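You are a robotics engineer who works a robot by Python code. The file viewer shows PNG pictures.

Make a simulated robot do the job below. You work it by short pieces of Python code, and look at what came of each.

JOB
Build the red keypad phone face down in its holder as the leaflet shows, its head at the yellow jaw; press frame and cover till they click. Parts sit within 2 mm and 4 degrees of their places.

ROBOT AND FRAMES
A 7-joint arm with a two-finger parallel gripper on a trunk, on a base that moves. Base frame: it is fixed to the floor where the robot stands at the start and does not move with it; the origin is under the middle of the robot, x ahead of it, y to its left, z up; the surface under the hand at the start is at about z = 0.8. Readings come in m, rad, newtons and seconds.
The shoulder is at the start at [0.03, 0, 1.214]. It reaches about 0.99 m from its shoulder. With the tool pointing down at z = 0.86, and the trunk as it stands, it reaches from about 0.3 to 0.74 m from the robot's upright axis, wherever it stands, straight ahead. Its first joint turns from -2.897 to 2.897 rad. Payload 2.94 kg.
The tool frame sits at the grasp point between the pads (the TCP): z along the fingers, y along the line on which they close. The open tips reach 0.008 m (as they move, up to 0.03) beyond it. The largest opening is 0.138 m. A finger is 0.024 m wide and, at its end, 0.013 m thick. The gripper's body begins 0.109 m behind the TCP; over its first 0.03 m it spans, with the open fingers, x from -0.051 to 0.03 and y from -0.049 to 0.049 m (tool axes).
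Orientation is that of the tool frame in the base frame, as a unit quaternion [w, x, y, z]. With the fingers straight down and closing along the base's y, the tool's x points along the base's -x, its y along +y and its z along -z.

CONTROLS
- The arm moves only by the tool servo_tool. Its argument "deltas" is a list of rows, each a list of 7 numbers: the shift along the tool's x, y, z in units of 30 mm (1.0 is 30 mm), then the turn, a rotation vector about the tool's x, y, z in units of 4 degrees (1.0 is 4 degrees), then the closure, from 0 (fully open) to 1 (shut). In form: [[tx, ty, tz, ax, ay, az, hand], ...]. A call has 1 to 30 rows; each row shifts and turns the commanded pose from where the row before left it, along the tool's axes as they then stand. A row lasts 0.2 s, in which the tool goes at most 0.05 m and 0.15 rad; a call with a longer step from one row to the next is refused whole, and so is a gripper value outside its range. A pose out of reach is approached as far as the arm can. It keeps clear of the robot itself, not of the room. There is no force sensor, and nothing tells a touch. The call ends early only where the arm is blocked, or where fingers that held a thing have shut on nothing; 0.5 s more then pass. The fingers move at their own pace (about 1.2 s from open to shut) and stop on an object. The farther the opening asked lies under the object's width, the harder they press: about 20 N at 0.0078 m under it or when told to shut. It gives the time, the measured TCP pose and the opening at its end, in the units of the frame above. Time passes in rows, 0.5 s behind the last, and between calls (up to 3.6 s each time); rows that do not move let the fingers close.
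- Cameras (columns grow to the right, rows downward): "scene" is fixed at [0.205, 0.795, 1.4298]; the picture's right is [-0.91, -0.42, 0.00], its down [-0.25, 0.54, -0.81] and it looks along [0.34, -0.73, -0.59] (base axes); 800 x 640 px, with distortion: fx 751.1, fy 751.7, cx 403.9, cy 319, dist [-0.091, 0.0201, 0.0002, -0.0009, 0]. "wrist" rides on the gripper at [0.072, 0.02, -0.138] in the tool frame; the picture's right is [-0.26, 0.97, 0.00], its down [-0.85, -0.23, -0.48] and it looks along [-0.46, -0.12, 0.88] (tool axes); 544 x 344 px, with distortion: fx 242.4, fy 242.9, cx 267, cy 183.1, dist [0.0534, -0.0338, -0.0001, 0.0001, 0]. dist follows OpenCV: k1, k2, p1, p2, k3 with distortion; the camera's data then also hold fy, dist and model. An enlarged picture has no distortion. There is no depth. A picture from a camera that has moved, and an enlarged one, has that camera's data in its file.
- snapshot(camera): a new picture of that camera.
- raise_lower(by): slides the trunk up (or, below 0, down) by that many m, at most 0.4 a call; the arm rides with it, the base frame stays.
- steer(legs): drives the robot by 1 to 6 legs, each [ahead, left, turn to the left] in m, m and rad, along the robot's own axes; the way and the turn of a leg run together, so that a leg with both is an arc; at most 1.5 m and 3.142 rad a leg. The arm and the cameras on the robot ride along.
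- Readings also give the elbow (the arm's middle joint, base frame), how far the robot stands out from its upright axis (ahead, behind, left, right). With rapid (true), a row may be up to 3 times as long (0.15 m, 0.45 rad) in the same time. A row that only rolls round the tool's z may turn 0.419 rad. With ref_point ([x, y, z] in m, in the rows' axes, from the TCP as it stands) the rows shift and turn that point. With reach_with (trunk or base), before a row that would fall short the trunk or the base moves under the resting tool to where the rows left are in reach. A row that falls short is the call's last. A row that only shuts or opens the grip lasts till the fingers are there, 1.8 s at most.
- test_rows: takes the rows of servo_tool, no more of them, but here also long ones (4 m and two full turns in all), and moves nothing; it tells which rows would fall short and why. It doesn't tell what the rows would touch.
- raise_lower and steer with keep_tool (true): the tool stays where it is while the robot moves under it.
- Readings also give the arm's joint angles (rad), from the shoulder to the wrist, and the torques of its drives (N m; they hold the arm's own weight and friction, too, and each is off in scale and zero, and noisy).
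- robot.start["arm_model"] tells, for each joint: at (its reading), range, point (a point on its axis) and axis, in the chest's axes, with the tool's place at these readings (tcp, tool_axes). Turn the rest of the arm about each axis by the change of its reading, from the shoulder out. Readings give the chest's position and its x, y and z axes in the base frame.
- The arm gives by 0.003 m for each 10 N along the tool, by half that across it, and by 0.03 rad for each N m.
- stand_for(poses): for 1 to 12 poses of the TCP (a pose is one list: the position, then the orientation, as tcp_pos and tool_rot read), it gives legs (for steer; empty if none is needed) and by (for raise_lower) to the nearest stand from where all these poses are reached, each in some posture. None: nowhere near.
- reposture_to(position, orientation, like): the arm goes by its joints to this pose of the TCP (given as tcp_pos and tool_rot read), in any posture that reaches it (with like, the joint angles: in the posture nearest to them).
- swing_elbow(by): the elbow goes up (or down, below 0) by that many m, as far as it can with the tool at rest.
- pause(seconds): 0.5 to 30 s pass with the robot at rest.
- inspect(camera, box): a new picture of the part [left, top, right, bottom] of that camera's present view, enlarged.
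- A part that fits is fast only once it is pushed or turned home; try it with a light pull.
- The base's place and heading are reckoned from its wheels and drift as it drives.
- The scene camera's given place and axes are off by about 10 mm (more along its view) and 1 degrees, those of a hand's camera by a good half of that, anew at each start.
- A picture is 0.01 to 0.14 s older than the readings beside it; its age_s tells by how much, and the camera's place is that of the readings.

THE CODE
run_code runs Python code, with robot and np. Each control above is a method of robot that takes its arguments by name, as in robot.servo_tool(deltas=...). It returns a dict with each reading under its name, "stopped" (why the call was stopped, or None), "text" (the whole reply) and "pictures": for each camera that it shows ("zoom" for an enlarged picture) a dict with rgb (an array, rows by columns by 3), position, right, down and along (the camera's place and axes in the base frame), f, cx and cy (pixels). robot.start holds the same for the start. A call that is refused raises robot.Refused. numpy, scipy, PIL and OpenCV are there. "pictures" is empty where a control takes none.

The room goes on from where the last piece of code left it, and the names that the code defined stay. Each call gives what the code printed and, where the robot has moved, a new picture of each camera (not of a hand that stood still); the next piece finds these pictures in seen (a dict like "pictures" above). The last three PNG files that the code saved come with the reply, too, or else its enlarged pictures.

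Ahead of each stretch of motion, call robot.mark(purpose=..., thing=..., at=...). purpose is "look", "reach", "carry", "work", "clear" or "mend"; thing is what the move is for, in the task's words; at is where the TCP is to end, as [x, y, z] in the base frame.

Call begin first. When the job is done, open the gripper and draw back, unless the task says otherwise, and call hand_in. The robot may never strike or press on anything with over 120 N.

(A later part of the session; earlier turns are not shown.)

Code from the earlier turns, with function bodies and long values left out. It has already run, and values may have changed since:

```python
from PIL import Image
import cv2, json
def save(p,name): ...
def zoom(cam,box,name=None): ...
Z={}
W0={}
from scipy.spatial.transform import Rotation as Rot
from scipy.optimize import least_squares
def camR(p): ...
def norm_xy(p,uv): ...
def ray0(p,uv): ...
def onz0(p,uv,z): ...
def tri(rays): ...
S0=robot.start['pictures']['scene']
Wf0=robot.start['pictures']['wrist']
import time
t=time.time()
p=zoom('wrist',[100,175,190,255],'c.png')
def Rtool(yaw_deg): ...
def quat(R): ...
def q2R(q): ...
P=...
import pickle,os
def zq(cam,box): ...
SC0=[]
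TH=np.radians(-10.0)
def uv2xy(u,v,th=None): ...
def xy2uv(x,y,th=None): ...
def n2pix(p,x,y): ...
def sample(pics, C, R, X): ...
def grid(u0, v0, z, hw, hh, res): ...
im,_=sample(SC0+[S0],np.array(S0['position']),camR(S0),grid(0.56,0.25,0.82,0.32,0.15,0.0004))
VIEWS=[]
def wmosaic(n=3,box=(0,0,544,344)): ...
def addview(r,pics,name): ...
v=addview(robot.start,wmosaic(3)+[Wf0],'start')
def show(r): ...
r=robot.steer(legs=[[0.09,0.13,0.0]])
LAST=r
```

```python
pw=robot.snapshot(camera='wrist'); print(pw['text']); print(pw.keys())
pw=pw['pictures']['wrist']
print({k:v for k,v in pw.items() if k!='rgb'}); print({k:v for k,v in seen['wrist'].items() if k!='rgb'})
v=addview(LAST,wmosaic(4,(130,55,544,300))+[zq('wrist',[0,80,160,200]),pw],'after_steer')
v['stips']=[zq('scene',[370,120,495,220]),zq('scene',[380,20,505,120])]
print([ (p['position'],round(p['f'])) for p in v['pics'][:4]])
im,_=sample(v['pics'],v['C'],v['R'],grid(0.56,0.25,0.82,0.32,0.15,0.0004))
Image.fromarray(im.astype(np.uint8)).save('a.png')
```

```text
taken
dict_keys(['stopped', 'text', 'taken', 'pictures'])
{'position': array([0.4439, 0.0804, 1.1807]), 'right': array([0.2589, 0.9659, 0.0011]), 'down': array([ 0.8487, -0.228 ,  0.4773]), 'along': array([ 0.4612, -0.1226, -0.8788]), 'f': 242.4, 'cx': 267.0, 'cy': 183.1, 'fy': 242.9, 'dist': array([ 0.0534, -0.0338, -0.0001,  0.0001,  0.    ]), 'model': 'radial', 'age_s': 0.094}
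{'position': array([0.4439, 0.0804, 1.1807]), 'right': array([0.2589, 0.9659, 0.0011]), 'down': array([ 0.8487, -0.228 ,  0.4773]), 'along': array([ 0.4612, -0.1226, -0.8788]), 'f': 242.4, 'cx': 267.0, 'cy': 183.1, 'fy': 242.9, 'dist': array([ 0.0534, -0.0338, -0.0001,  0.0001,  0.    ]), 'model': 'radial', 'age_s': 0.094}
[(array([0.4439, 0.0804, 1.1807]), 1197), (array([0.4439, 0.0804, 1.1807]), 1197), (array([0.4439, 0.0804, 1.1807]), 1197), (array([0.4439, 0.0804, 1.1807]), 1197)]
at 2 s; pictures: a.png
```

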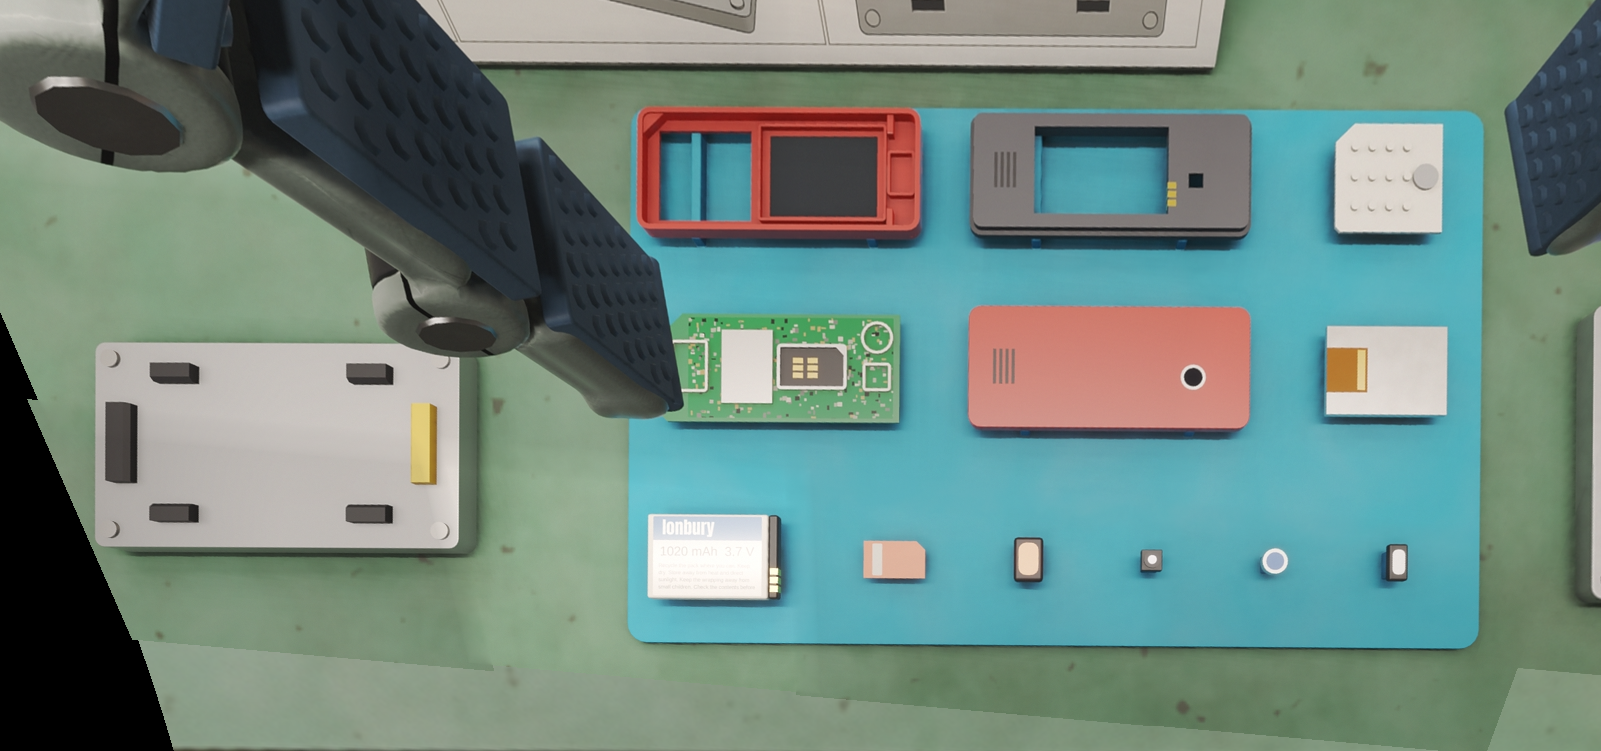

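```python
RB=Rot.from_euler('z',TH).as_matrix()   # W -> base (nominal)
SC1=[]
for (x,y) in [(0,170),(0,280),(100,90),(110,200),(90,310),(200,80),(210,180),(0,380),(0,490),(130,480),(130,370),(260,350),(300,170),(370,260),(420,170)]:
    SC1.append(zq('scene',[x,y,x+175,min(640,y+140)]))
SCN=dict(name='scene',pics=SC0+SC1,C=RB.T@np.array(S0['position']),R=RB.T@camR(S0))
for v in VIEWS:
    v['Cb']=v['C'].copy();v['Rb']=v['R'].copy(); v['C']=RB.T@v['Cb']; v['R']=RB.T@v['Rb']
def ray(v,p,uv):
    n=norm_xy(p,uv); d=np.c_[n,np.ones(len(n))]@v['R'].T
    return v['C'],d/np.linalg.norm(d,axis=1)[:,None]
def onp(v,p,uv,ax,val):
    o,d=ray(v,p,uv); return o+d*((val-o[ax])/d[:,ax])[:,None]
ZT=0.803
b=onp(SCN,S0,[(128,430),(349,272)],2,ZT+0.002); print(b)
t=onp(SCN,S0,[(259,90)],1,b[1,1]); print(t, np.degrees(np.arctan2(t[0,2]-b[1,2],t[0,0]-b[1,0])),np.linalg.norm(t[0]-b[1]))
def pgrid(O,e1,e2,a0,a1,b0,b1,res):
    a=np.arange(a0,a1+res/2,res); b=np.arange(b0,b1+res/2,res)
    A,B=np.meshgrid(a,b); return np.array(O)+A[...,None]*np.array(e1)+B[...,None]*np.array(e2)
def grid(u0,v0,z,hw,hh,res):
    return pgrid([u0,v0,z],[0,-1,0],[-1,0,0],-hw,hw,-hh,hh,res)
def ortho(v,X,pics=None):
    return sample(pics or v['pics'],v['C'],v['R'],X)
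LF=dict(u=b[:,0].mean(),ang=np.arctan2(t[0,2]-b[1,2],t[0,0]-b[1,0]),yaw=0.0)
def lfplane(LF):
    Rz=Rot.from_euler('z',LF['yaw']).as_matrix()
    O=np.array([LF['u'],0.28,ZT+0.002]); e1=Rz@np.array([0,-1.,0]); e2=-Rz@np.array([np.cos(LF['ang']),0,np.sin(LF['ang'])])
    return O,e1,e2
X=pgrid(*lfplane(LF),-0.22,0.22,-0.31,0.01,0.0005)
Image.fromarray(np.hstack([ortho(SCN,X)[0],ortho(VIEWS[1],X)[0]]).astype(np.uint8)).save('a.png')
X=grid(0.62,0.28,ZT,0.48,0.24,0.0006)
Image.fromarray(ortho(SCN,X)[0].astype(np.uint8)).save('b.png')
```

```text
[[0.6932 0.4917 0.805 ]
 [0.6934 0.0711 0.805 ]]
[[0.8463 0.0711 1.0613]] 59.18706455828318 0.2984769340549975
at 2 s; pictures: a.png, b.png
```

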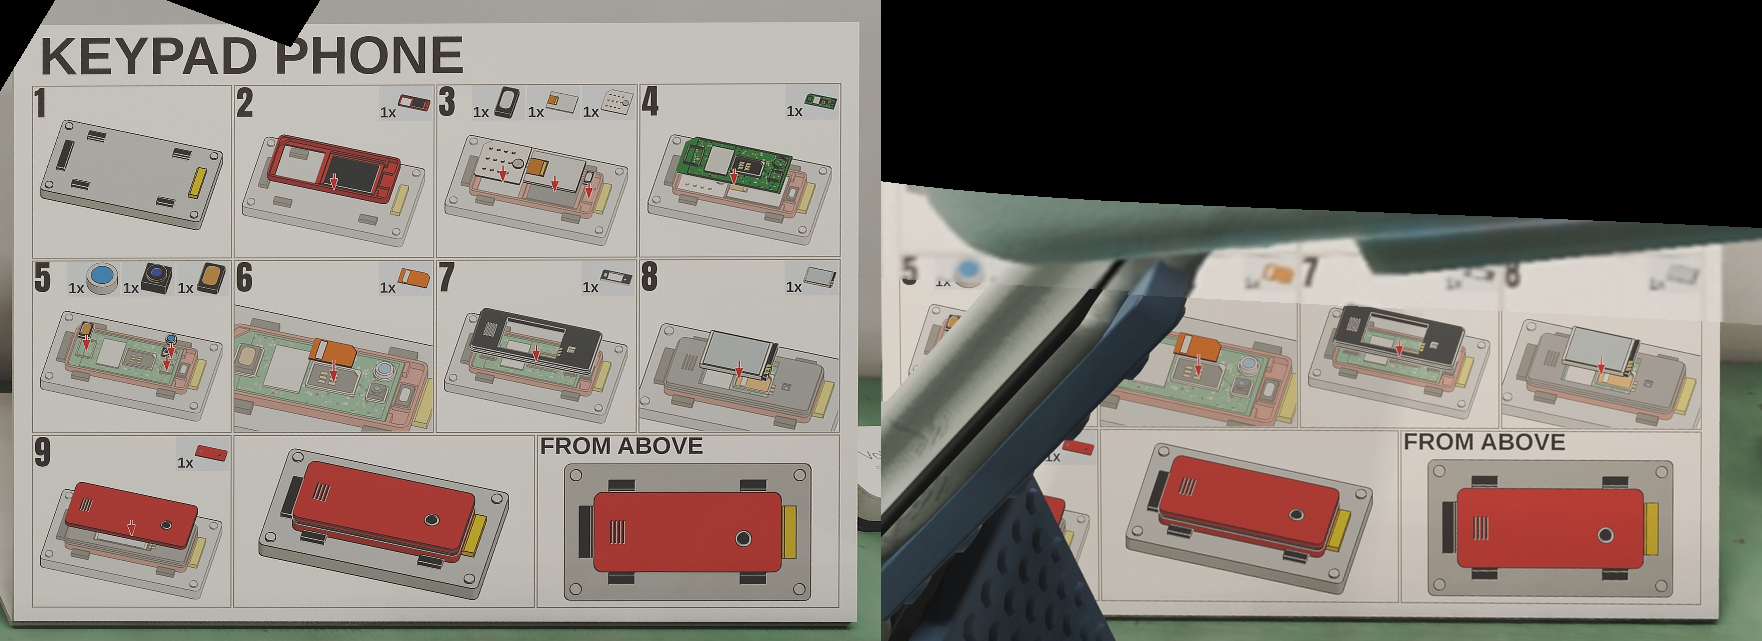

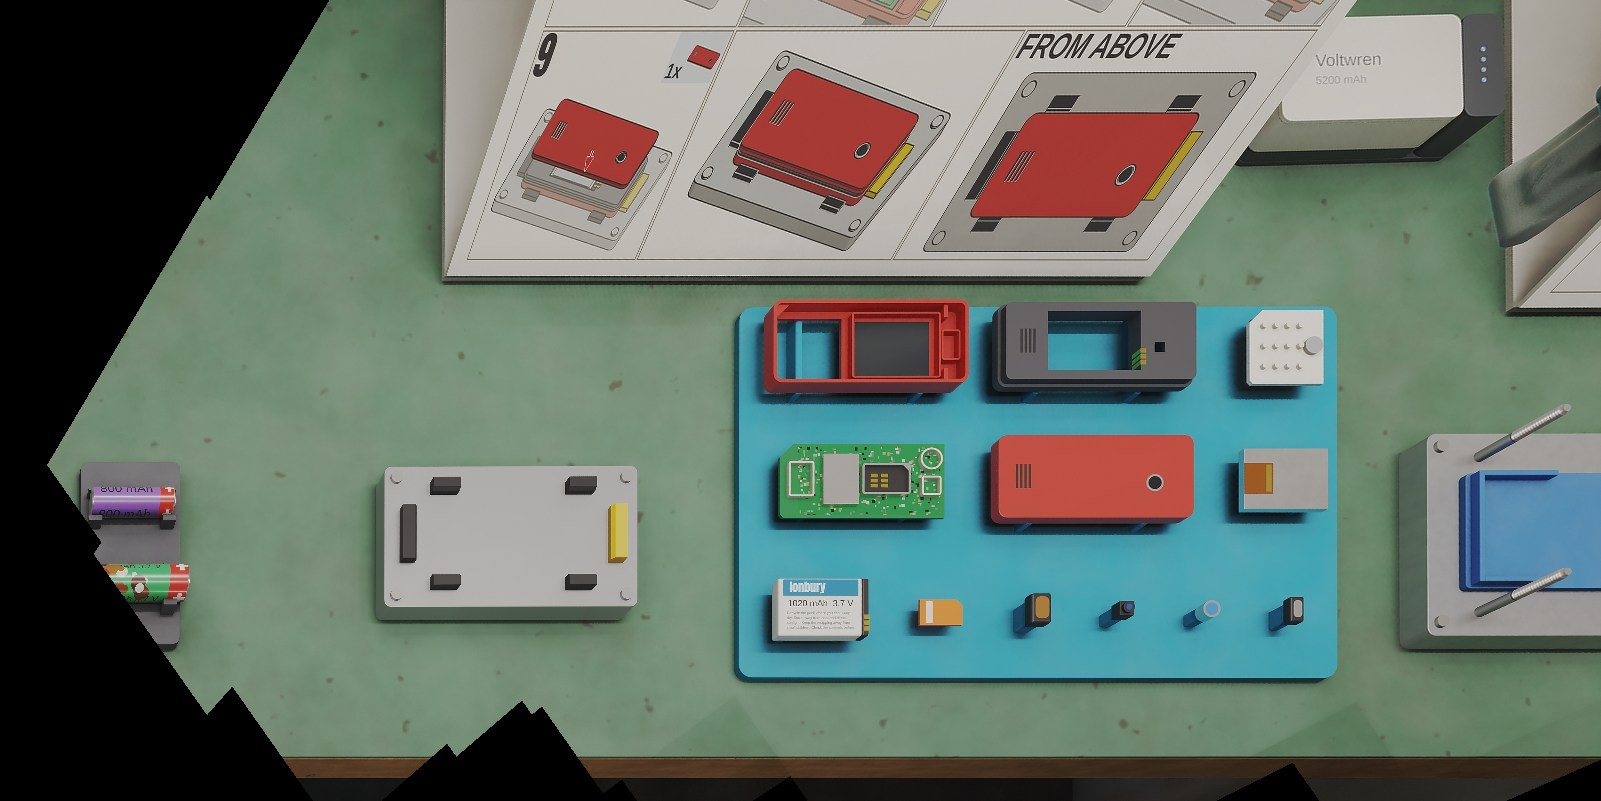

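```python
def projn(v,X):
    Y=(np.atleast_2d(X)-v['C'])@v['R']; return Y[:,:2]/Y[:,2:3]
def nray(v,n):
    n=np.atleast_2d(n); d=np.c_[n,np.ones(len(n))]@v['R'].T; return d/np.linalg.norm(d,axis=1)[:,None]
def hitplane(v,n,O,N):
    d=nray(v,n); return v['C']+d*(((O-v['C'])@N)/(d@N))[:,None]
def filt(im,ok,s1,s2):
    g=np.log(im[...,1].astype(np.float32)+20)
    f=cv2.GaussianBlur(g,(0,0),s1)-cv2.GaussianBlur(g,(0,0),s2)
    ok=cv2.erode(ok.astype(np.uint8),np.ones((int(4*s2)|1,int(4*s2)|1),np.uint8))>0
    return f*ok,ok
def planes():
    return dict(tab=dict(P=(np.array([0.62,0.28,ZT]),np.array([0,-1.,0]),np.array([-1.,0,0])),ext=(-0.40,0.44,-0.14,0.205),res=0.0003,s=(1.5,10),h=20),
            leaf=dict(P=lfplane(LF),ext=(-0.21,0.21,-0.22,0.0),res=0.0003,s=(1.5,6),h=24))
def render(v,pl):
    X=pgrid(*pl['P'],*pl['ext'],pl['res'])
    im,ok=sample2([p for p in v['pics'] if p.get('dist') is None],v['C'],v['R'],X)
    f,ok=filt(im,ok,*pl['s']); return im,f,ok
def sample2(pics,C,R,X):
    Y=((X-C)@R).astype(np.float32); zz=np.maximum(Y[...,2],1e-4); x=Y[...,0]/zz; y=Y[...,1]/zz
    acc=np.zeros(X.shape,np.float32); ws=np.zeros(X.shape[:2],np.float32)
    for p in pics:
        h,w=p['rgb'].shape[:2]
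        a=np.float32(p['f'])*x+np.float32(p['cx']); b=np.float32(p['f'])*y+np.float32(p['cy'])
        m=np.minimum(np.minimum(a,w-1-a),np.minimum(b,h-1-b))-1
        ins=m>0
        rr=np.flatnonzero(ins.any(1)); cc=np.flatnonzero(ins.any(0))
        if len(rr)==0: continue
        sl=(slice(rr[0],rr[-1]+1),slice(cc[0],cc[-1]+1))
        m=np.clip(m[sl],0,20)/20*np.float32((p['f']/1000.)**6)
        im=cv2.remap(p['rgb'].astype(np.float32),np.ascontiguousarray(a[sl]),np.ascontiguousarray(b[sl]),cv2.INTER_CUBIC)
        acc[sl]+=im*m[...,None]; ws[sl]+=m
    return np.clip(acc/np.maximum(ws,1e-12)[...,None],0,255),ws>0
def pix2X(pl,c):
    c=np.atleast_2d(c); O,e1,e2=pl['P']; return O+np.outer(pl['ext'][0]+c[:,0]*pl['res'],e1)+np.outer(pl['ext'][2]+c[:,1]*pl['res'],e2)
def build_ref():
    global REF
    REF={}
    for k,pl in planes().items():
        im,f,ok=render(SCN,pl)
        if k=='tab':
            hsv=cv2.cvtColor(cv2.GaussianBlur(im,(0,0),4).astype(np.uint8),cv2.COLOR_RGB2HSV)
            X=pgrid(*pl['P'],*pl['ext'],pl['res']); U=X[...,0];V=X[...,1]
            m=ok.copy()
            for (u0,u1,v0,v1) in [(0.444,0.69,-0.05,0.328),(0.48,0.586,0.37,0.542),(0.68,1,-0.02,0.50),(0.46,0.62,-0.4,-0.07),(0.45,0.6,0.64,0.8),(0.66,1,-0.4,-0.12),(0.75,1,-0.4,0.0)]:
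                m&=~((U>u0)&(U<u1)&(V>v0)&(V<v1))
            m=cv2.erode(m.astype(np.uint8),np.ones((41,41),np.uint8))
            d=-cv2.GaussianBlur(f.astype(np.float32),(0,0),2.5)
            pk=(d==cv2.dilate(d,np.ones((31,31))))&(d>0.025)&(m>0)
            c=np.argwhere(pk)[:,::-1]
        else:
            m=cv2.erode(ok.astype(np.uint8),np.ones((51,51),np.uint8)); m[:30]=0;m[-30:]=0;m[:,:35]=0;m[:,-35:]=0
            c=cv2.goodFeaturesToTrack(f.astype(np.float32),300,0.02,40,mask=m,blockSize=21).reshape(-1,2).round().astype(int)
        h=pl['h']; c=c[(c[:,0]>h)&(c[:,1]>h)&(c[:,0]<f.shape[1]-h-1)&(c[:,1]<f.shape[0]-h-1)]
        X=pix2X(pl,c)
        REF[k]=dict(pl=pl,f=f.astype(np.float32),c=c,X=X,n=projn(SCN,X))
def subpk(s):
    j,i=np.unravel_index(np.argmax(s),s.shape)
    if i in(0,s.shape[1]-1) or j in(0,s.shape[0]-1): return None
    g=np.array([s[j,i+1]-s[j,i-1],s[j+1,i]-s[j-1,i]])/2
    H=np.array([[s[j,i+1]-2*s[j,i]+s[j,i-1],0],[0,s[j+1,i]-2*s[j,i]+s[j-1,i]]]);H[0,1]=H[1,0]=(s[j+1,i+1]+s[j-1,i-1]-s[j+1,i-1]-s[j-1,i+1])/4
    if np.linalg.det(H)<=0: return None
    d=-np.linalg.solve(H,g)
    if np.abs(d).max()>1.5: return None
    return np.array([i,j])+d,s[j,i]
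def match(v,srch,thr=0.8):
    obs={}
    for k,rf in REF.items():
        pl=rf['pl']; im,f,ok=render(v,pl); h=pl['h']; S=int(srch/pl['res'])
        f=np.pad(f.astype(np.float32),S); ok=np.pad(ok,S); ids=[];cs=[]
        for i,(x,y) in enumerate(rf['c']):
            if not ok[y+S,x+S]: continue
            t=rf['f'][y-h:y+h+1,x-h:x+h+1]; w=f[y-h:y+h+1+2*S,x-h:x+h+1+2*S]
            r=subpk(cv2.matchTemplate(w,t,cv2.TM_CCOEFF_NORMED))
            if r is None or r[1]<thr: continue
            c=np.array([x,y])+r[0]-S; xi,yi=(c+S).round().astype(int)
            if not ok[yi-h:yi+h+1,xi-h:xi+h+1].all(): continue
            ids.append(i);cs.append(c)
        obs[k]=(np.array(ids,int),projn(v,pix2X(pl,np.array(cs))) if ids else np.zeros((0,2)))
    v['obs']=obs
def pnp(v,fs=0.0005):
    X=np.vstack([REF[k]['X'][v['obs'][k][0]] for k in REF]); n=np.vstack([v['obs'][k][1] for k in REF])
    C0,R0=v['C'].copy(),v['R'].copy()
    def f(x): return (projn(dict(C=C0+x[:3],R=R0@Rot.from_rotvec(x[3:]).as_matrix()),X)-n).ravel()
    x=np.zeros(6)
    for s in (0.02,0.004,fs): x=least_squares(f,x,loss='cauchy',f_scale=s,x_scale=0.001).x
    v['C']=C0+x[:3]; v['R']=R0@Rot.from_rotvec(x[3:]).as_matrix()
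    e=np.linalg.norm(f(x).reshape(-1,2),axis=1)
    return dict(n={k:len(v['obs'][k][0]) for k in REF},inl=int((e<0.002).sum()),med_mrad=round(1e3*float(np.median(e)),3),d_mm=(x[:3]*1e3).round(2))
t=time.time();build_ref();print({k:len(r['c']) for k,r in REF.items()},time.time()-t)
for v in VIEWS:
    for s in (0.016,0.003):
        match(v,s); print(v['name'],pnp(v),time.time()-t)
```

```text
{'tab': 42, 'leaf': 128} 2.4527971744537354
start {'n': {'tab': 20, 'leaf': 60}, 'inl': 55, 'med_mrad': 1.227, 'd_mm': array([  7.81, -15.79,   3.48])} 3.1929943561553955
start {'n': {'tab': 7, 'leaf': 59}, 'inl': 56, 'med_mrad': 0.983, 'd_mm': array([ 1.42, -1.15, -1.43])} 3.8736422061920166
after_steer {'n': {'tab': 7, 'leaf': 67}, 'inl': 63, 'med_mrad': 0.964, 'd_mm': array([  2.6 , -14.11,   3.27])} 4.774611234664917
after_steer {'n': {'tab': 3, 'leaf': 67}, 'inl': 66, 'med_mrad': 0.87, 'd_mm': array([-0.67, -2.63, -2.58])} 5.651992559432983
at 2 s; pictures: none, as the robot has not moved
```

```python
PF={}
for nm,(c,r_,hs) in dict(clens=(1206,383,7),cgrille=(1014,373,9),fgrille=(1021,175,8.5),dflex=(1372,360,6),dflex2=(1372,394,6),sim=(880,572,5.5),b1=(698,538,5),b2=(700,561,6),b3=(750,559,6),pads=(804,380,5.5),spk=(1042,565,4.5),vib=(1289,567,4),ear=(1414,568,3.2),pcb1=(820,414,4.5),pcb2=(810,338,4),pcb3=(878,418,4.5)).items():
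    X=np.array([0.56-(r_-375)*0.0004,0.25-(c-800)*0.0004,0.82]); n=projn(SCN,X)[0]
    PF[nm]=dict(n=n,X=X,h=hs*1e-3)
for nm,z in dict(sim=0.816,b1=0.82,pads=0.816,pcb1=0.816,pcb2=0.816,pcb3=0.816,fgrille=0.824,dflex=0.818,dflex2=0.818).items():
    PF[nm]['X']=hitplane(SCN,PF[nm]['n'],np.array([0,0,z]),np.array([0,0,1.]))[0]
for k in('sim','spk','ear'): PF.pop(k)
def zp(v): return [p for p in v['pics'] if p.get('dist') is None]
def match_pf(v,srch,thr=0.7,names=None):
    res=0.00015; o={}
    for nm,F in PF.items():
        if names is not None and nm not in names: continue
        h=int(F['h']/res); S=int(srch/res); X=F['X']
        a,oka=sample2(zp(SCN),SCN['C'],SCN['R'],grid(*X,h*res,h*res,res))
        b,okb=sample2(zp(v),v['C'],v['R'],grid(*X,(h+S)*res,(h+S)*res,res))
        if not okb.all(): continue
        g=lambda im: cv2.GaussianBlur(im[...,1].astype(np.float32),(0,0),1.5)
        r=subpk(cv2.matchTemplate(g(b),g(a),cv2.TM_CCOEFF_NORMED))
        if r is None or r[1]<thr: continue
        d=(r[0]-S)*res; o[nm]=projn(v,X+np.array([-d[1],-d[0],0]))[0]
    v['pf']=o
def BA(views,fs=0.0005):
    names=list(PF); Rs0=SCN['R'].copy(); V0=[(v['C'].copy(),v['R'].copy()) for v in views]; L0=dict(LF); z0=np.array([PF[k]['X'][2] for k in names]); ez=np.array([0,0,1.])
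    def un(x):
        s=dict(C=SCN['C'],R=Rot.from_rotvec([x[0],x[1],0]).as_matrix()@Rs0)
        L=dict(u=L0['u']+x[2],ang=L0['ang']+x[3],yaw=L0['yaw']+x[4]); z=z0+x[5:5+len(names)]
        y=x[5+len(names):].reshape(-1,6)
        return s,L,z,[dict(C=c+a[:3],R=R@Rot.from_rotvec(a[3:]).as_matrix()) for (c,R),a in zip(V0,y)]
    def f(x,split=False):
        s,L,z,vs=un(x); O,e1,e2=lfplane(L)
        Xs=dict(tab=hitplane(s,REF['tab']['n'],np.array([0,0,ZT]),ez),leaf=hitplane(s,REF['leaf']['n'],O,np.cross(e1,e2)))
        Xp={k:hitplane(s,PF[k]['n'],ez*zz,ez)[0] for k,zz in zip(names,z)}
        out=[]
        for v,w in zip(views,vs):
            for k in Xs: out.append((v['name'],k,(projn(w,Xs[k][v['obs'][k][0]])-v['obs'][k][1])))
            if v.get('pf'): out.append((v['name'],'pf',projn(w,np.array([Xp[k] for k in v['pf']]))-np.array(list(v['pf'].values()))))
        if split: return out,Xp
        return np.concatenate([o[2].ravel() for o in out]+[x*1e-3])
    x=np.zeros(5+len(names)+6*len(views))
    for s in (0.01,0.002,fs): x=least_squares(f,x,loss='cauchy',f_scale=s,x_scale=0.001).x
    s,L,z,vs=un(x); out,Xp=f(x,True)
    SCN['R']=s['R']; LF.update(L)
    for k in names: PF[k]['X']=Xp[k]
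    for v,w in zip(views,vs): v.update(w)
    print('scene tilt',x[:2],'LF',LF['u'],np.degrees([LF['ang'],LF['yaw']]))
    print([(a,b,len(e),round(1e3*float(np.median(np.linalg.norm(e,axis=1))),2)) for a,b,e in out if len(e)])
import inspect as _i
def planes():
    return dict(tab=dict(P=(np.array([0.62,0.28,ZT]),np.array([0,-1.,0]),np.array([-1.,0,0])),ext=(-0.40,0.44,-0.14,0.205),res=0.0003,s=(2.0,10),h=18),
            leaf=dict(P=lfplane(LF),ext=(-0.21,0.21,-0.22,0.0),res=0.0003,s=(1.5,6),h=24))
for s in (0.006,0.002,0.0015):
    build_ref()
    for v in VIEWS: match(v,s,0.7); match_pf(v,s)
    BA(VIEWS)
for k in PF: print(k,PF[k]['X'])
for v in VIEWS: print(v['name'],v['C'],v['C']-RB.T@v['Cb'],np.degrees(Rot.from_matrix(v['R']@v['Rb'].T@RB).as_rotvec()))
```

```text
scene tilt [ 0.0086 -0.0066] LF 0.6907377421619845 [60.0419 -0.5597]
[('start', 'tab', 10, 0.23), ('start', 'leaf', 60, 0.24), ('start', 'pf', 1, 1.44), ('after_steer', 'tab', 5, 0.13), ('after_steer', 'leaf', 68, 0.15), ('after_steer', 'pf', 3, 0.24)]
scene tilt [-0.0002  0.0003] LF 0.6905138160341865 [60.0047 -0.5491]
[('start', 'tab', 24, 0.21), ('start', 'leaf', 60, 0.2), ('start', 'pf', 5, 0.24), ('after_steer', 'tab', 8, 0.14), ('after_steer', 'leaf', 69, 0.13), ('after_steer', 'pf', 11, 0.08)]
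scene tilt [-0. -0.] LF 0.6905321790463044 [60.0053 -0.5493]
[('start', 'tab', 24, 0.21), ('start', 'leaf', 59, 0.21), ('start', 'pf', 7, 0.23), ('after_steer', 'tab', 8, 0.13), ('after_steer', 'leaf', 68, 0.13), ('after_steer', 'pf', 11, 0.08)]
clens [0.5594 0.0947 0.8186]
cgrille [0.564  0.1704 0.8184]
fgrille [0.6383 0.173  0.824 ]
dflex [0.5695 0.0269 0.8169]
dflex2 [0.5559 0.027  0.8169]
b1 [0.4964 0.2986 0.8214]
b2 [0.4886 0.2962 0.8194]
b3 [0.4893 0.2764 0.8194]
pads [0.5644 0.2507 0.8153]
vib [0.4845 0.0643 0.82  ]
pcb1 [0.5507 0.2443 0.8151]
pcb2 [0.5814 0.2482 0.8152]
pcb3 [0.5489 0.2212 0.8151]
start [0.3582 0.0147 1.18  ] [ 0.0018  0.0025 -0.0015] [0.2681 0.0485 0.0731]
after_steer [0.4244 0.1563 1.1799] [ 0.0012  0.0001 -0.0008] [0.2477 0.1707 0.0866]
at 2 s; pictures: none, as the robot has not moved
```

```python
def rotworld(a,c=np.array([0.55,0.2,0])):
    Q=Rot.from_euler('z',a).as_matrix()
    O,e1,e2=lfplane(LF); O=Q@(O-c)+c; LF['yaw']+=a; e1=Q@e1; LF['u']=O[0]+e1[0]*(0.28-O[1])/e1[1]
    for v in VIEWS+[SCN]: v['C']=Q@(v['C']-c)+c; v['R']=Q@v['R']
    for F in PF.values(): F['X']=Q@(F['X']-c)+c
rotworld(-LF['yaw']); build_ref()
def oimg(v,u0,v0,z,hw,hh,res,step=5,pics=None,lines=()):
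    # all in mm; picture: right = -v, up = +u
    X=grid(u0*1e-3,v0*1e-3,z*1e-3,hw*1e-3,hh*1e-3,res*1e-3)
    im=np.ascontiguousarray(sample2(pics or zp(v),v['C'],v['R'],X)[0].astype(np.uint8))
    for vv in np.arange(np.ceil((v0-hw)/step)*step,v0+hw,step):
        c=int(round((v0+hw-vv)/res)); cv2.line(im,(c,0),(c,8),(255,255,0),1)
        if vv%(2*step)==0: cv2.putText(im,'%d'%vv,(c-12,22),0,0.42,(255,255,0),1,cv2.LINE_AA)
    for uu in np.arange(np.ceil((u0-hh)/step)*step,u0+hh,step):
        r=int(round((u0+hh-uu)/res)); cv2.line(im,(0,r),(8,r),(255,255,0),1)
        if uu%(2*step)==0: cv2.putText(im,'%d'%uu,(10,r+4),0,0.42,(255,255,0),1,cv2.LINE_AA)
    for L in lines:
        P=hitplane(v,projn(v,np.array(L,float)*1e-3),np.array([0,0,z*1e-3]),np.array([0,0,1.]))*1e3
        pts=np.c_[(v0+hw-P[:,1])/res,(u0+hh-P[:,0])/res]
        cv2.polylines(im,[(pts*16).round().astype(np.int32)],False,(0,255,255),1,cv2.LINE_AA,4)
    return im
def sv(im,n): Image.fromarray(im).save(n)
sv(np.vstack([oimg(v,636,264,822,66,32,0.1) for v in (SCN,VIEWS[1])]),'a.png')
sv(np.vstack([oimg(v,528,458,818,80,46,0.125) for v in (SCN,VIEWS[1])]),'b.png')
```

```text
at 2 s; pictures: a.png, b.png
```

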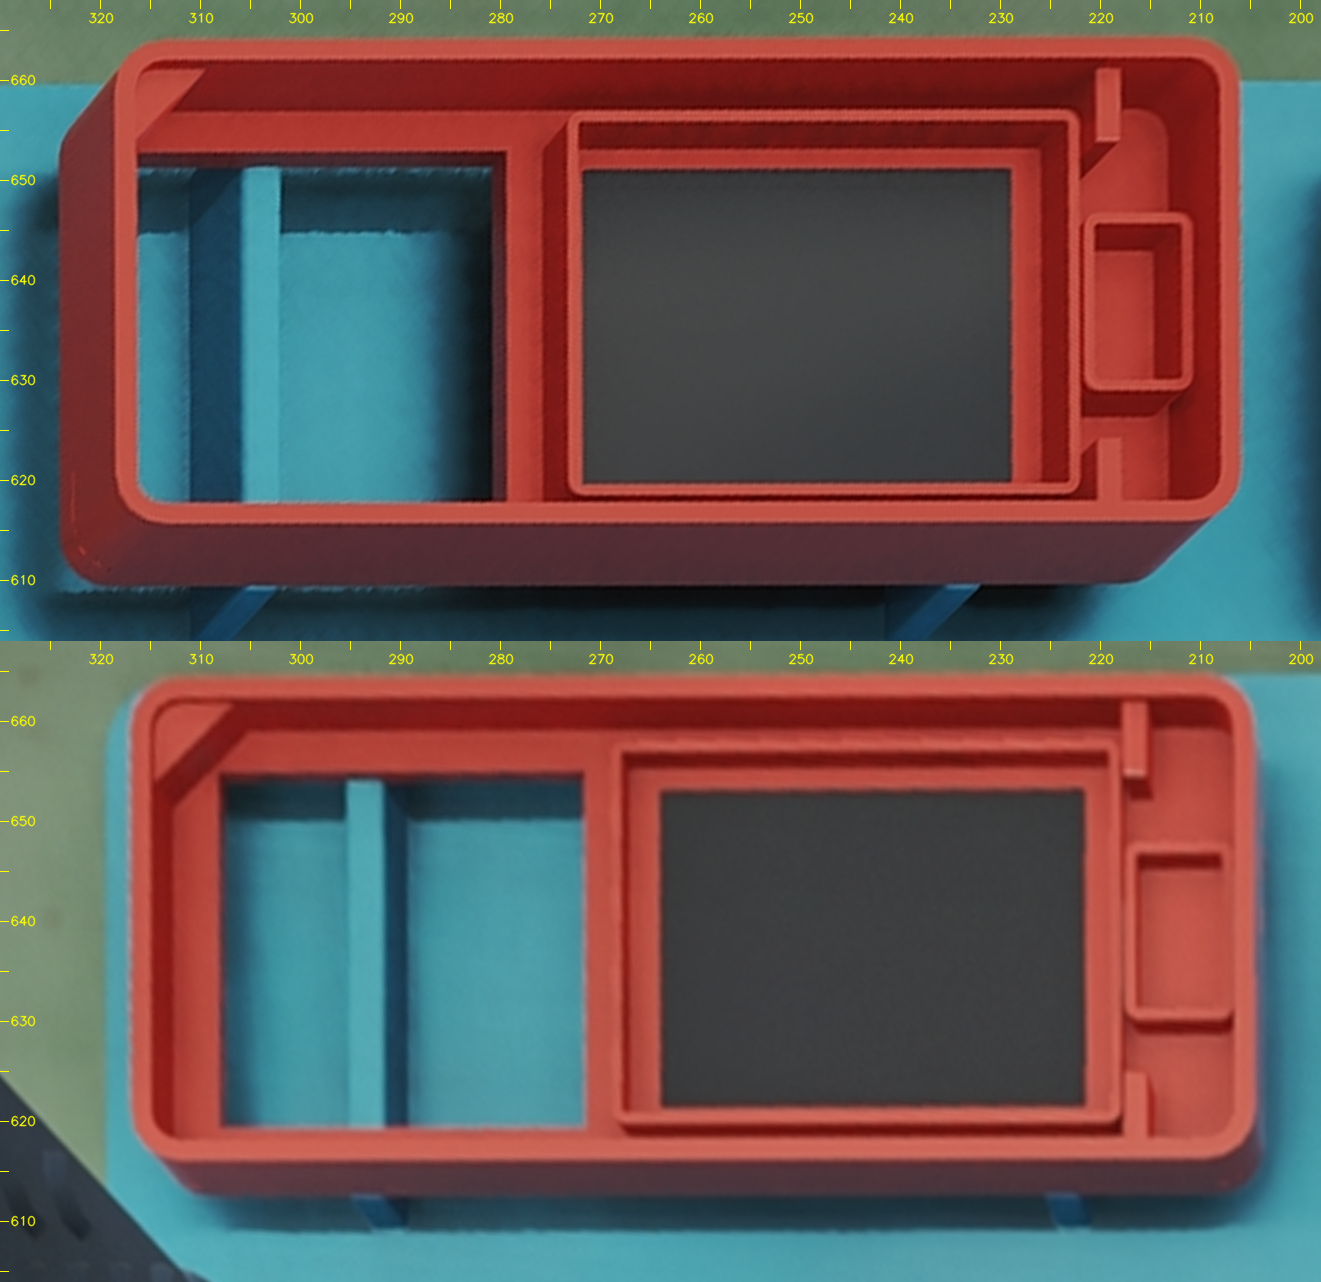

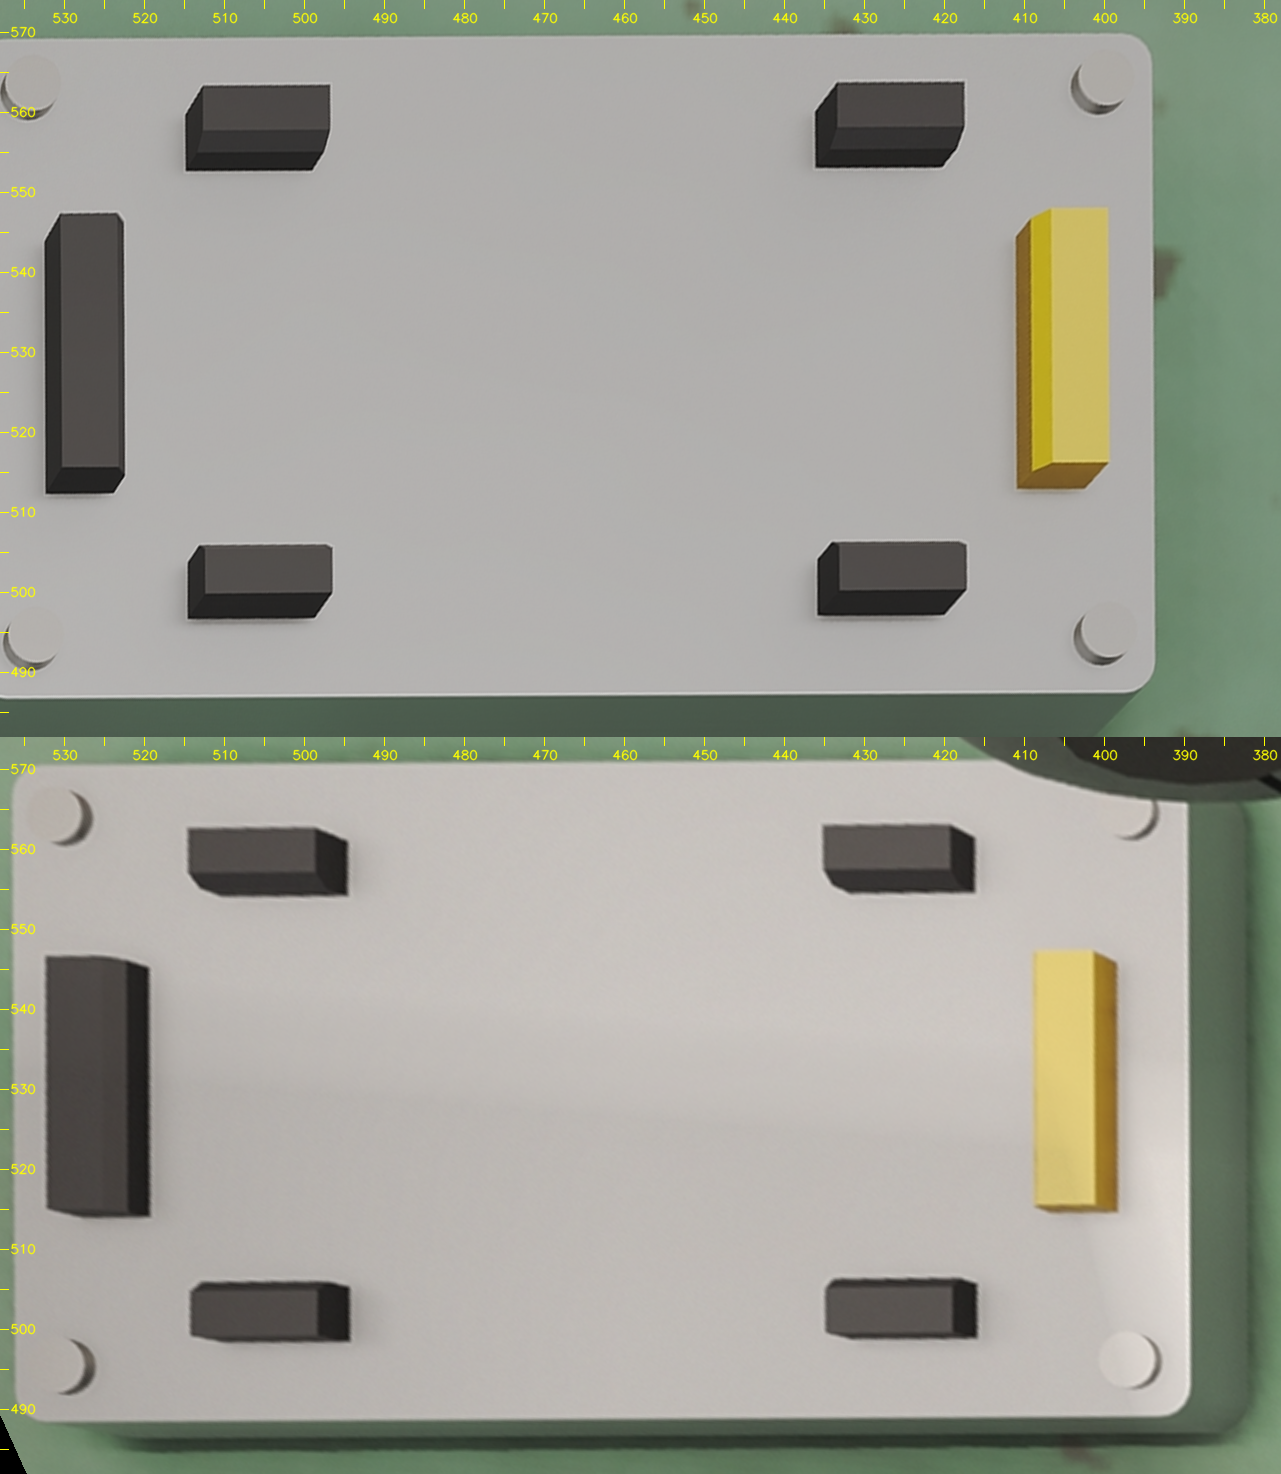

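```python
def t2(spec,a,b,va=None,vb=None,stack=True):
    u0,v0,z,hw,hh,res=spec; H=int(round(2*hh/res))+1 if stack else 0
    rays=[]
    for v,(c,r_) in ((va or SCN,a),(vb or VIEWS[1],(b[0],b[1]-H))):
        P=np.array([u0+hh-r_*res,v0+hw-c*res,z])*1e-3; d=P-v['C']; rays.append((v['C'],d/np.linalg.norm(d)))
    x,e=tri(rays); return (x*1e3).round(2),round(e[0]*1e3,2)
sp=(636,264,822,66,32,0.1)
for n,a,b in [('rim TL',(115,39.5),(130,677)),('rim BR',(1240,521),(1256,1158)),('in TL',(136,60),(151,697)),('in BR',(1219,501),(1235,1138)),('disp TL',(580,121),(622,752)),('disp BR',(1068,484),(1110,1113)),('ear TL',(1095,223),(1136,853)),('ear BR',(1182,380),(1222,1010)),('stop',(1119,141),(1147,777)),('stopL',(1096,141),(1123,777)),('key TR',(506,151),(584,772)),('glass TR',(1011,169),(1085,789)),('gusset',(205,70),(233,705))]:
    print(n,*t2(sp,a,b))
sp=(528,458,818,80,46,0.125)
for n,a,b in [('jaw1 TL',(203,86),(188,828)),('jaw1 BR',(330,130),(315,871)),('jaw2 TL',(837,83),(823,825)),('jaw2 BR',(964,126),(950,868)),('jaw3 BL',(205,593),(190,1335)),('jaw4 BR',(966,589),(953,1331)),('yel TR',(1108,208),(1094,951)),('yel BR',(1109,462),(1095,1205)),('blk TL',(60,214),(46,956)),('plate BR',(1154,691),(1190,1415)),('screw',(1107,629),(1127,1360))]:
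    print(n,*t2(sp,a,b))
sv(np.vstack([oimg(v,640,80,822,118,30,0.14) for v in (SCN,VIEWS[1])]),'a.png')
sv(np.vstack([oimg(v,565,80,818,118,30,0.14) for v in (SCN,VIEWS[1])]),'b.png')
sv(np.vstack([oimg(v,565,261,817,55,26,0.08) for v in (SCN,VIEWS[1])]),'c.png')
print(SCN['C'])
```

```text
rim TL [665.21 317.54 820.82] 0.01
rim BR [617.11 204.61 820.6 ] 0.06
in TL [663.18 315.43 820.81] 0.0
in BR [619.12 206.72 820.6 ] 0.06
disp TL [659.23 268.92 818.52] 0.07
disp BR [622.87 219.68 818.36] 0.07
ear TL [649.08 217.03 818.43] 0.06
ear BR [633.21 208.34 818.49] 0.07
stop [656.11 215.75 819.56] 0.13
stopL [656.04 218.15 819.66] 0.12
key TR [659.14 273.73 815.53] 0.07
glass TR [657.35 222.71 815.55] 0.03
gusset [663.14 307.67 819.77] 0.05
jaw1 TL [562.16 513.25 819.28] 0.03
jaw1 BR [556.76 497.4  819.26] 0.03
jaw2 TL [562.54 434.16 819.27] 0.03
jaw2 BR [557.18 418.33 819.28] 0.02
jaw3 BL [498.98 512.99 819.26] 0.01
jaw4 BR [499.51 418.02 819.18] 0.01
yel TR [546.87 400.39 819.32] 0.06
yel BR [515.22 400.26 819.31] 0.05
blk TL [546.26 531.05 819.18] 0.03
plate BR [489.9  391.45 814.66] 0.06
screw [496.57 398.39 816.19] 0.09
[0.0579 0.8138 1.4298]
at 2 s; pictures: a.png, b.png, c.png
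```

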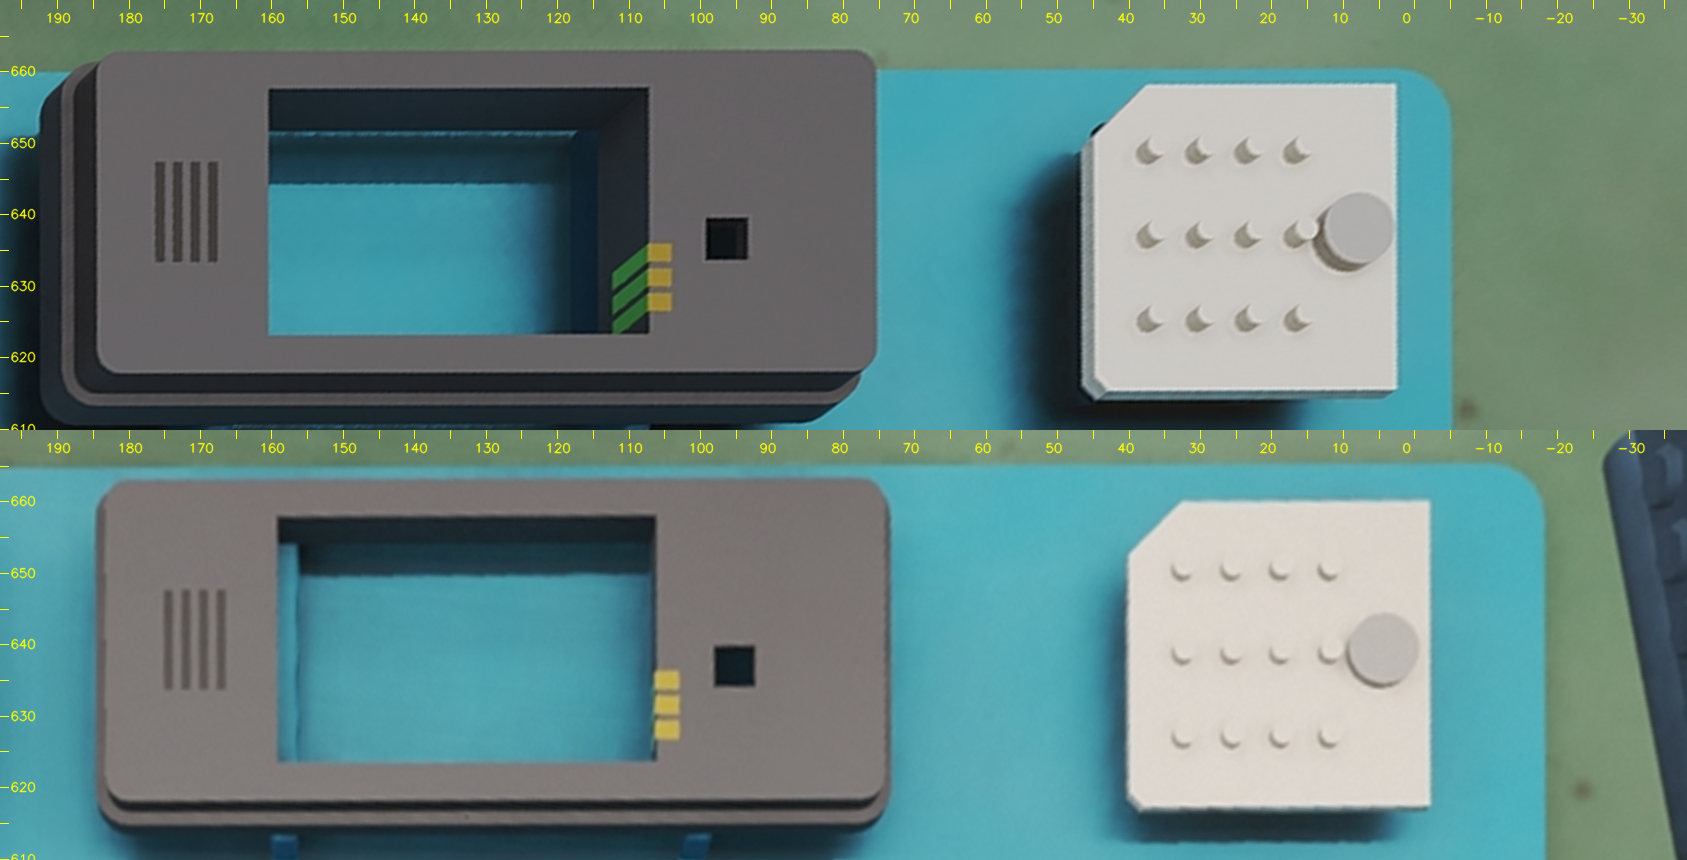

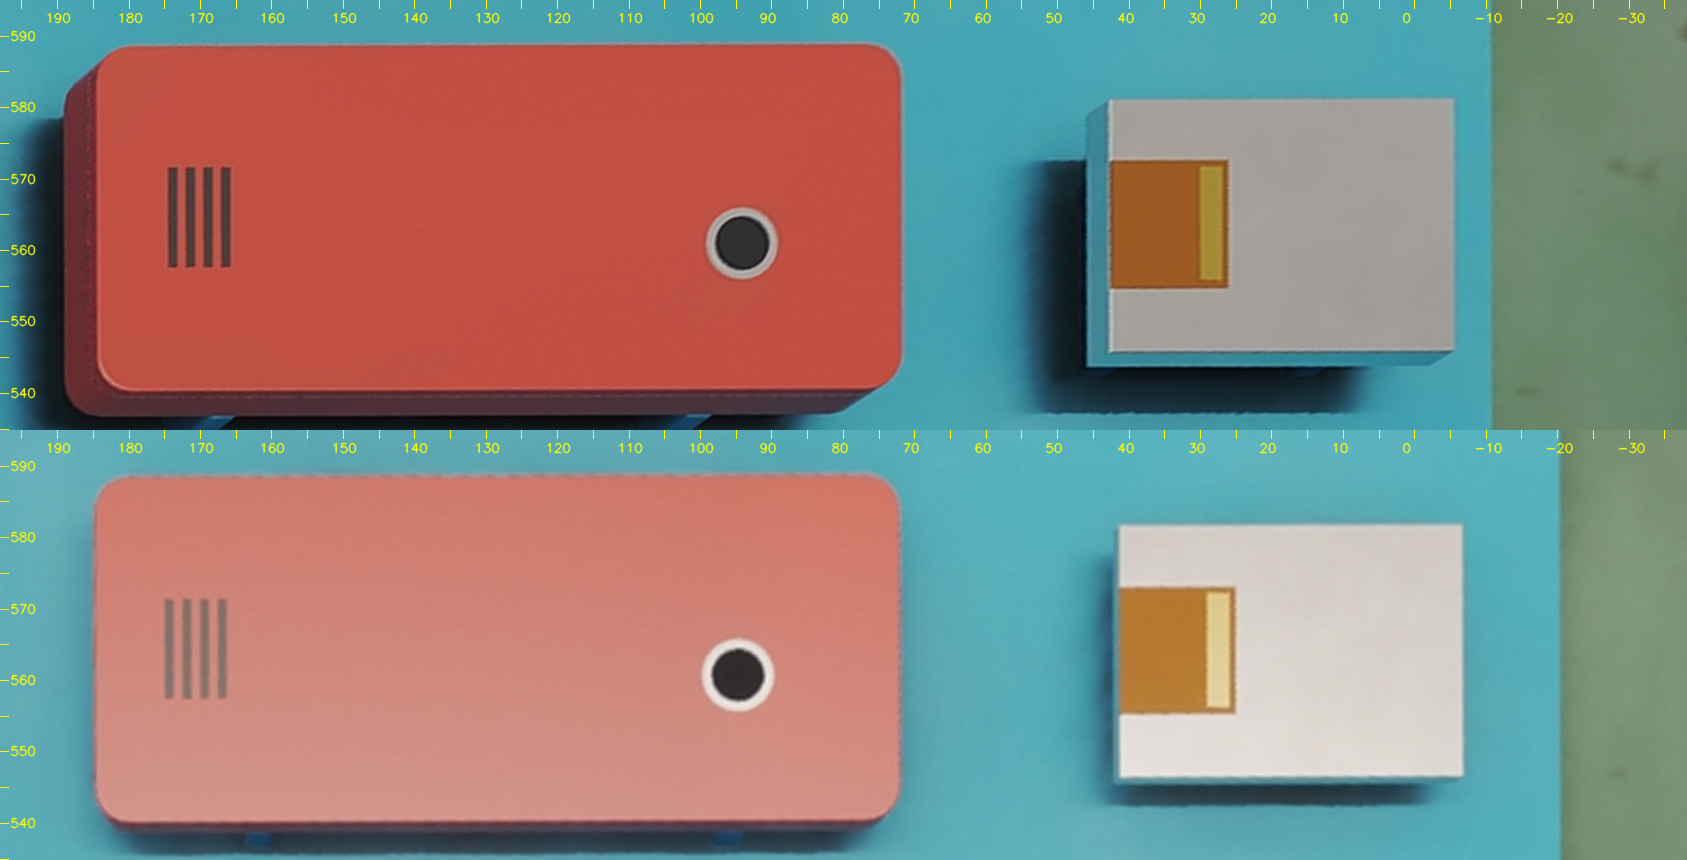

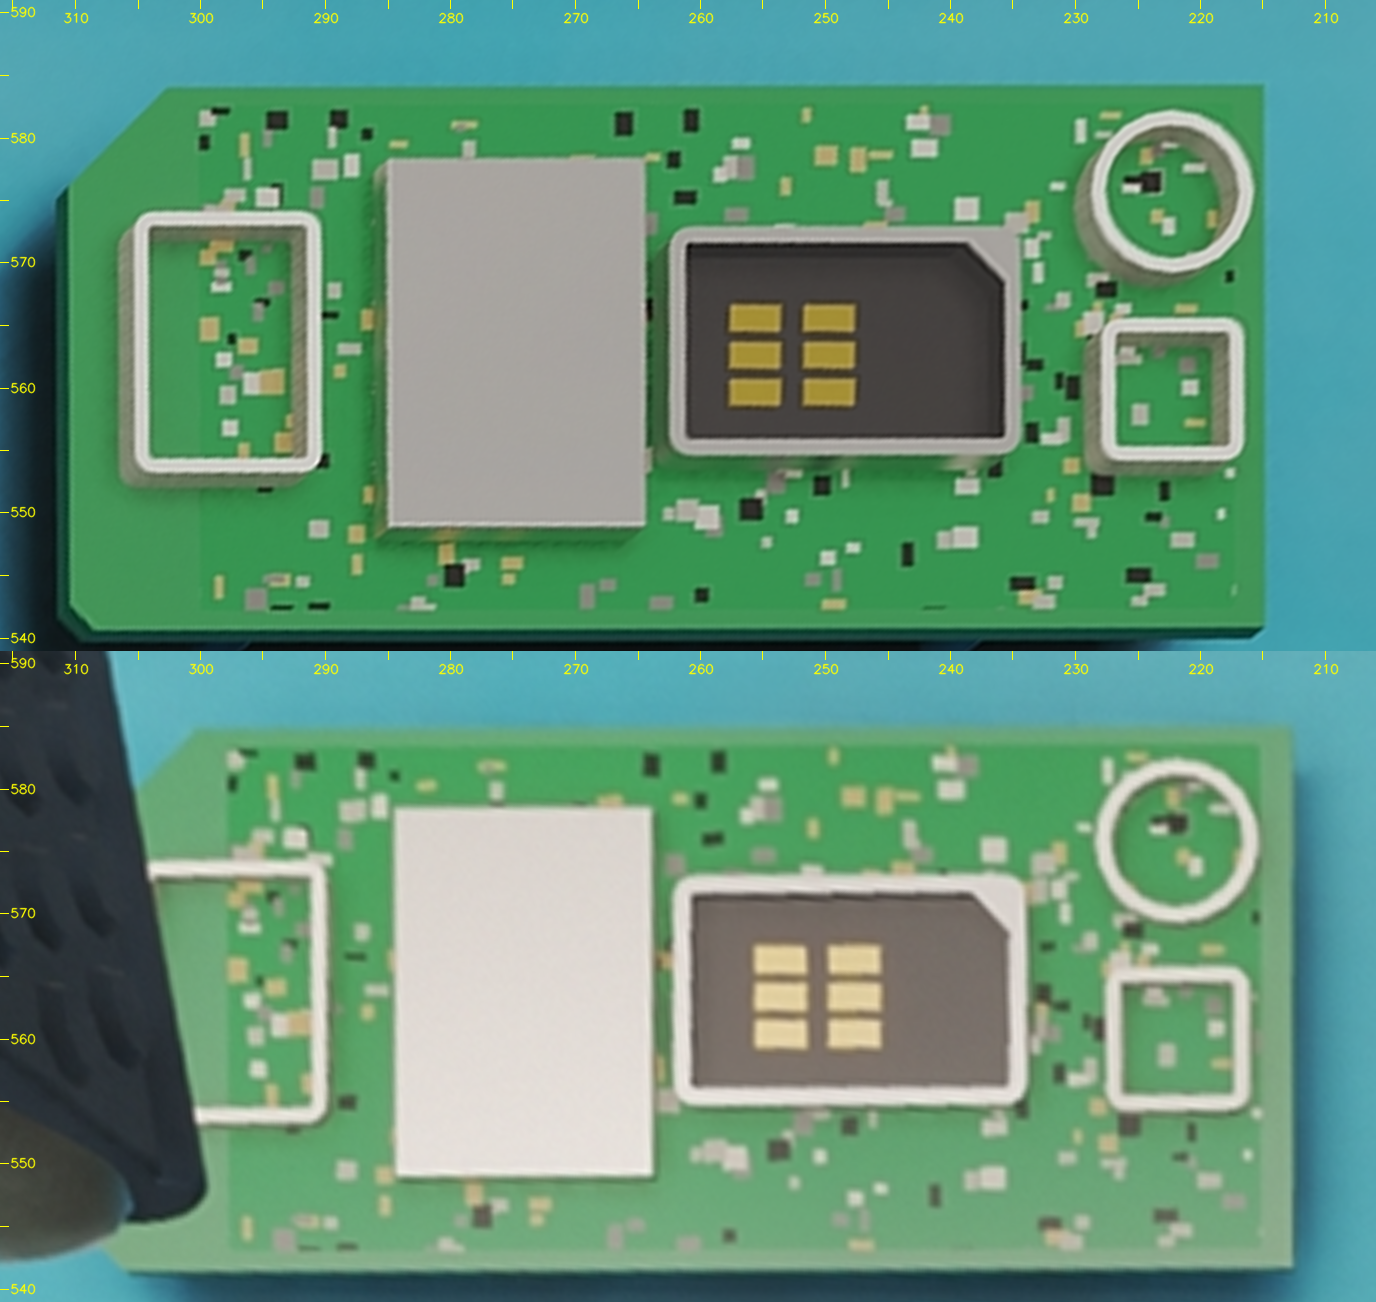

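```python
sp=(640,80,822,118,30,0.14)
for n,a,b in [('frame bay TL',(269,88),(278,517)),('bay BR',(649,334),(656,762)),('top TL',(97,51),(106,480)),('top BR',(877,371),(885,799)),('hole',(727,238),(734,666)),('key TR',(1396,84),(1430,501)),('key BL',(1095,390),(1129,806))]:
    print(n,*t2(sp,a,b))
sp=(565,80,818,118,30,0.14)
for n,a,b in [('cover TL',(96,45),(93,475)),('cover BR',(903,390),(901,821)),('lens',(742,243),(738,675)),('disp TL',(1109,100),(1119,525)),('disp BR',(1454,351),(1463,775))]:
    print(n,*t2(sp,a,b))
sp=(565,261,817,55,26,0.08)
for n,a,b in [('pcb TR',(1263,86),(1292,727)),('pcb BR',(1264,627),(1293,1268)),('pcb cham',(166,89),(196,730)),('sim TL',(686,243),(692,894)),('sim BR',(1005,437),(1010,1086)),('ring',(1172,191),(1177,841)),('cam TL',(1116,333),(1121,981)),('cam BR',(1229,447),(1234,1096)),('spk TR',(306,226),(311,876)),('spk BR',(306,459),(311,1108)),('shield',(645,525),(653,1177))]:
    print(n,*t2(sp,a,b))
def t1(spec,v,a,z,row0=0):
    u0,v0,z0,hw,hh,res=spec; P=np.array([u0+hh-(a[1]-row0)*res,v0+hw-a[0]*res,z0])*1e-3
    return (hitplane(v,projn(v,P),np.array([0,0,z*1e-3]),np.array([0,0,1.]))[0]*1e3).round(2)
print('pcb foot',t1(sp,SCN,(69,400),815.15),'spk L',t1(sp,SCN,(149,343),816.65))
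sv(np.vstack([oimg(v,490,255,818,68,24,0.1) for v in (SCN,VIEWS[1])]),'a.png')
sv(np.vstack([oimg(v,490,90,820,88,16,0.1) for v in (SCN,VIEWS[1],VIEWS[0])]),'b.png')
```

```text
frame bay TL [658.7  159.12 820.83] 0.1
bay BR [624.09 106.04 821.05] 0.03
top TL [663.86 183.28 820.86] 0.09
top BR [619.02  73.86 820.87] 0.07
hole [637.56  95.08 821.03] 0.03
key TR [663.52  -4.54 816.69] 0.03
key BL [620.05  38.31 816.95] 0.02
cover TL [588.47 184.93 818.36] 0.07
cover BR [540.17  71.93 818.29] 0.0
lens [560.5   94.78 818.56] 0.01
disp TL [582.31  40.86 816.51] 0.03
disp BR [547.12  -7.52 816.52] 0.08
pcb TR [585.84 212.97 814.96] 0.02
pcb BR [542.35 212.91 814.98] 0.07
pcb cham [585.54 301.1  815.06] 0.01
sim TL [571.79 260.78 816.62] 0.07
sim BR [556.32 235.28 816.66] 0.0
ring [575.97 221.91 816.66] 0.03
cam TL [564.7  226.38 816.64] 0.04
cam BR [555.53 217.34 816.65] 0.0
spk TR [573.16 291.25 816.68] 0.03
spk BR [554.55 291.24 816.67] 0.01
shield [549.22 263.97 816.51] 0.14
pcb foot [560.51 308.96 815.15] spk L [563.85 303.79 816.65]
at 2 s; pictures: a.png, b.png
```

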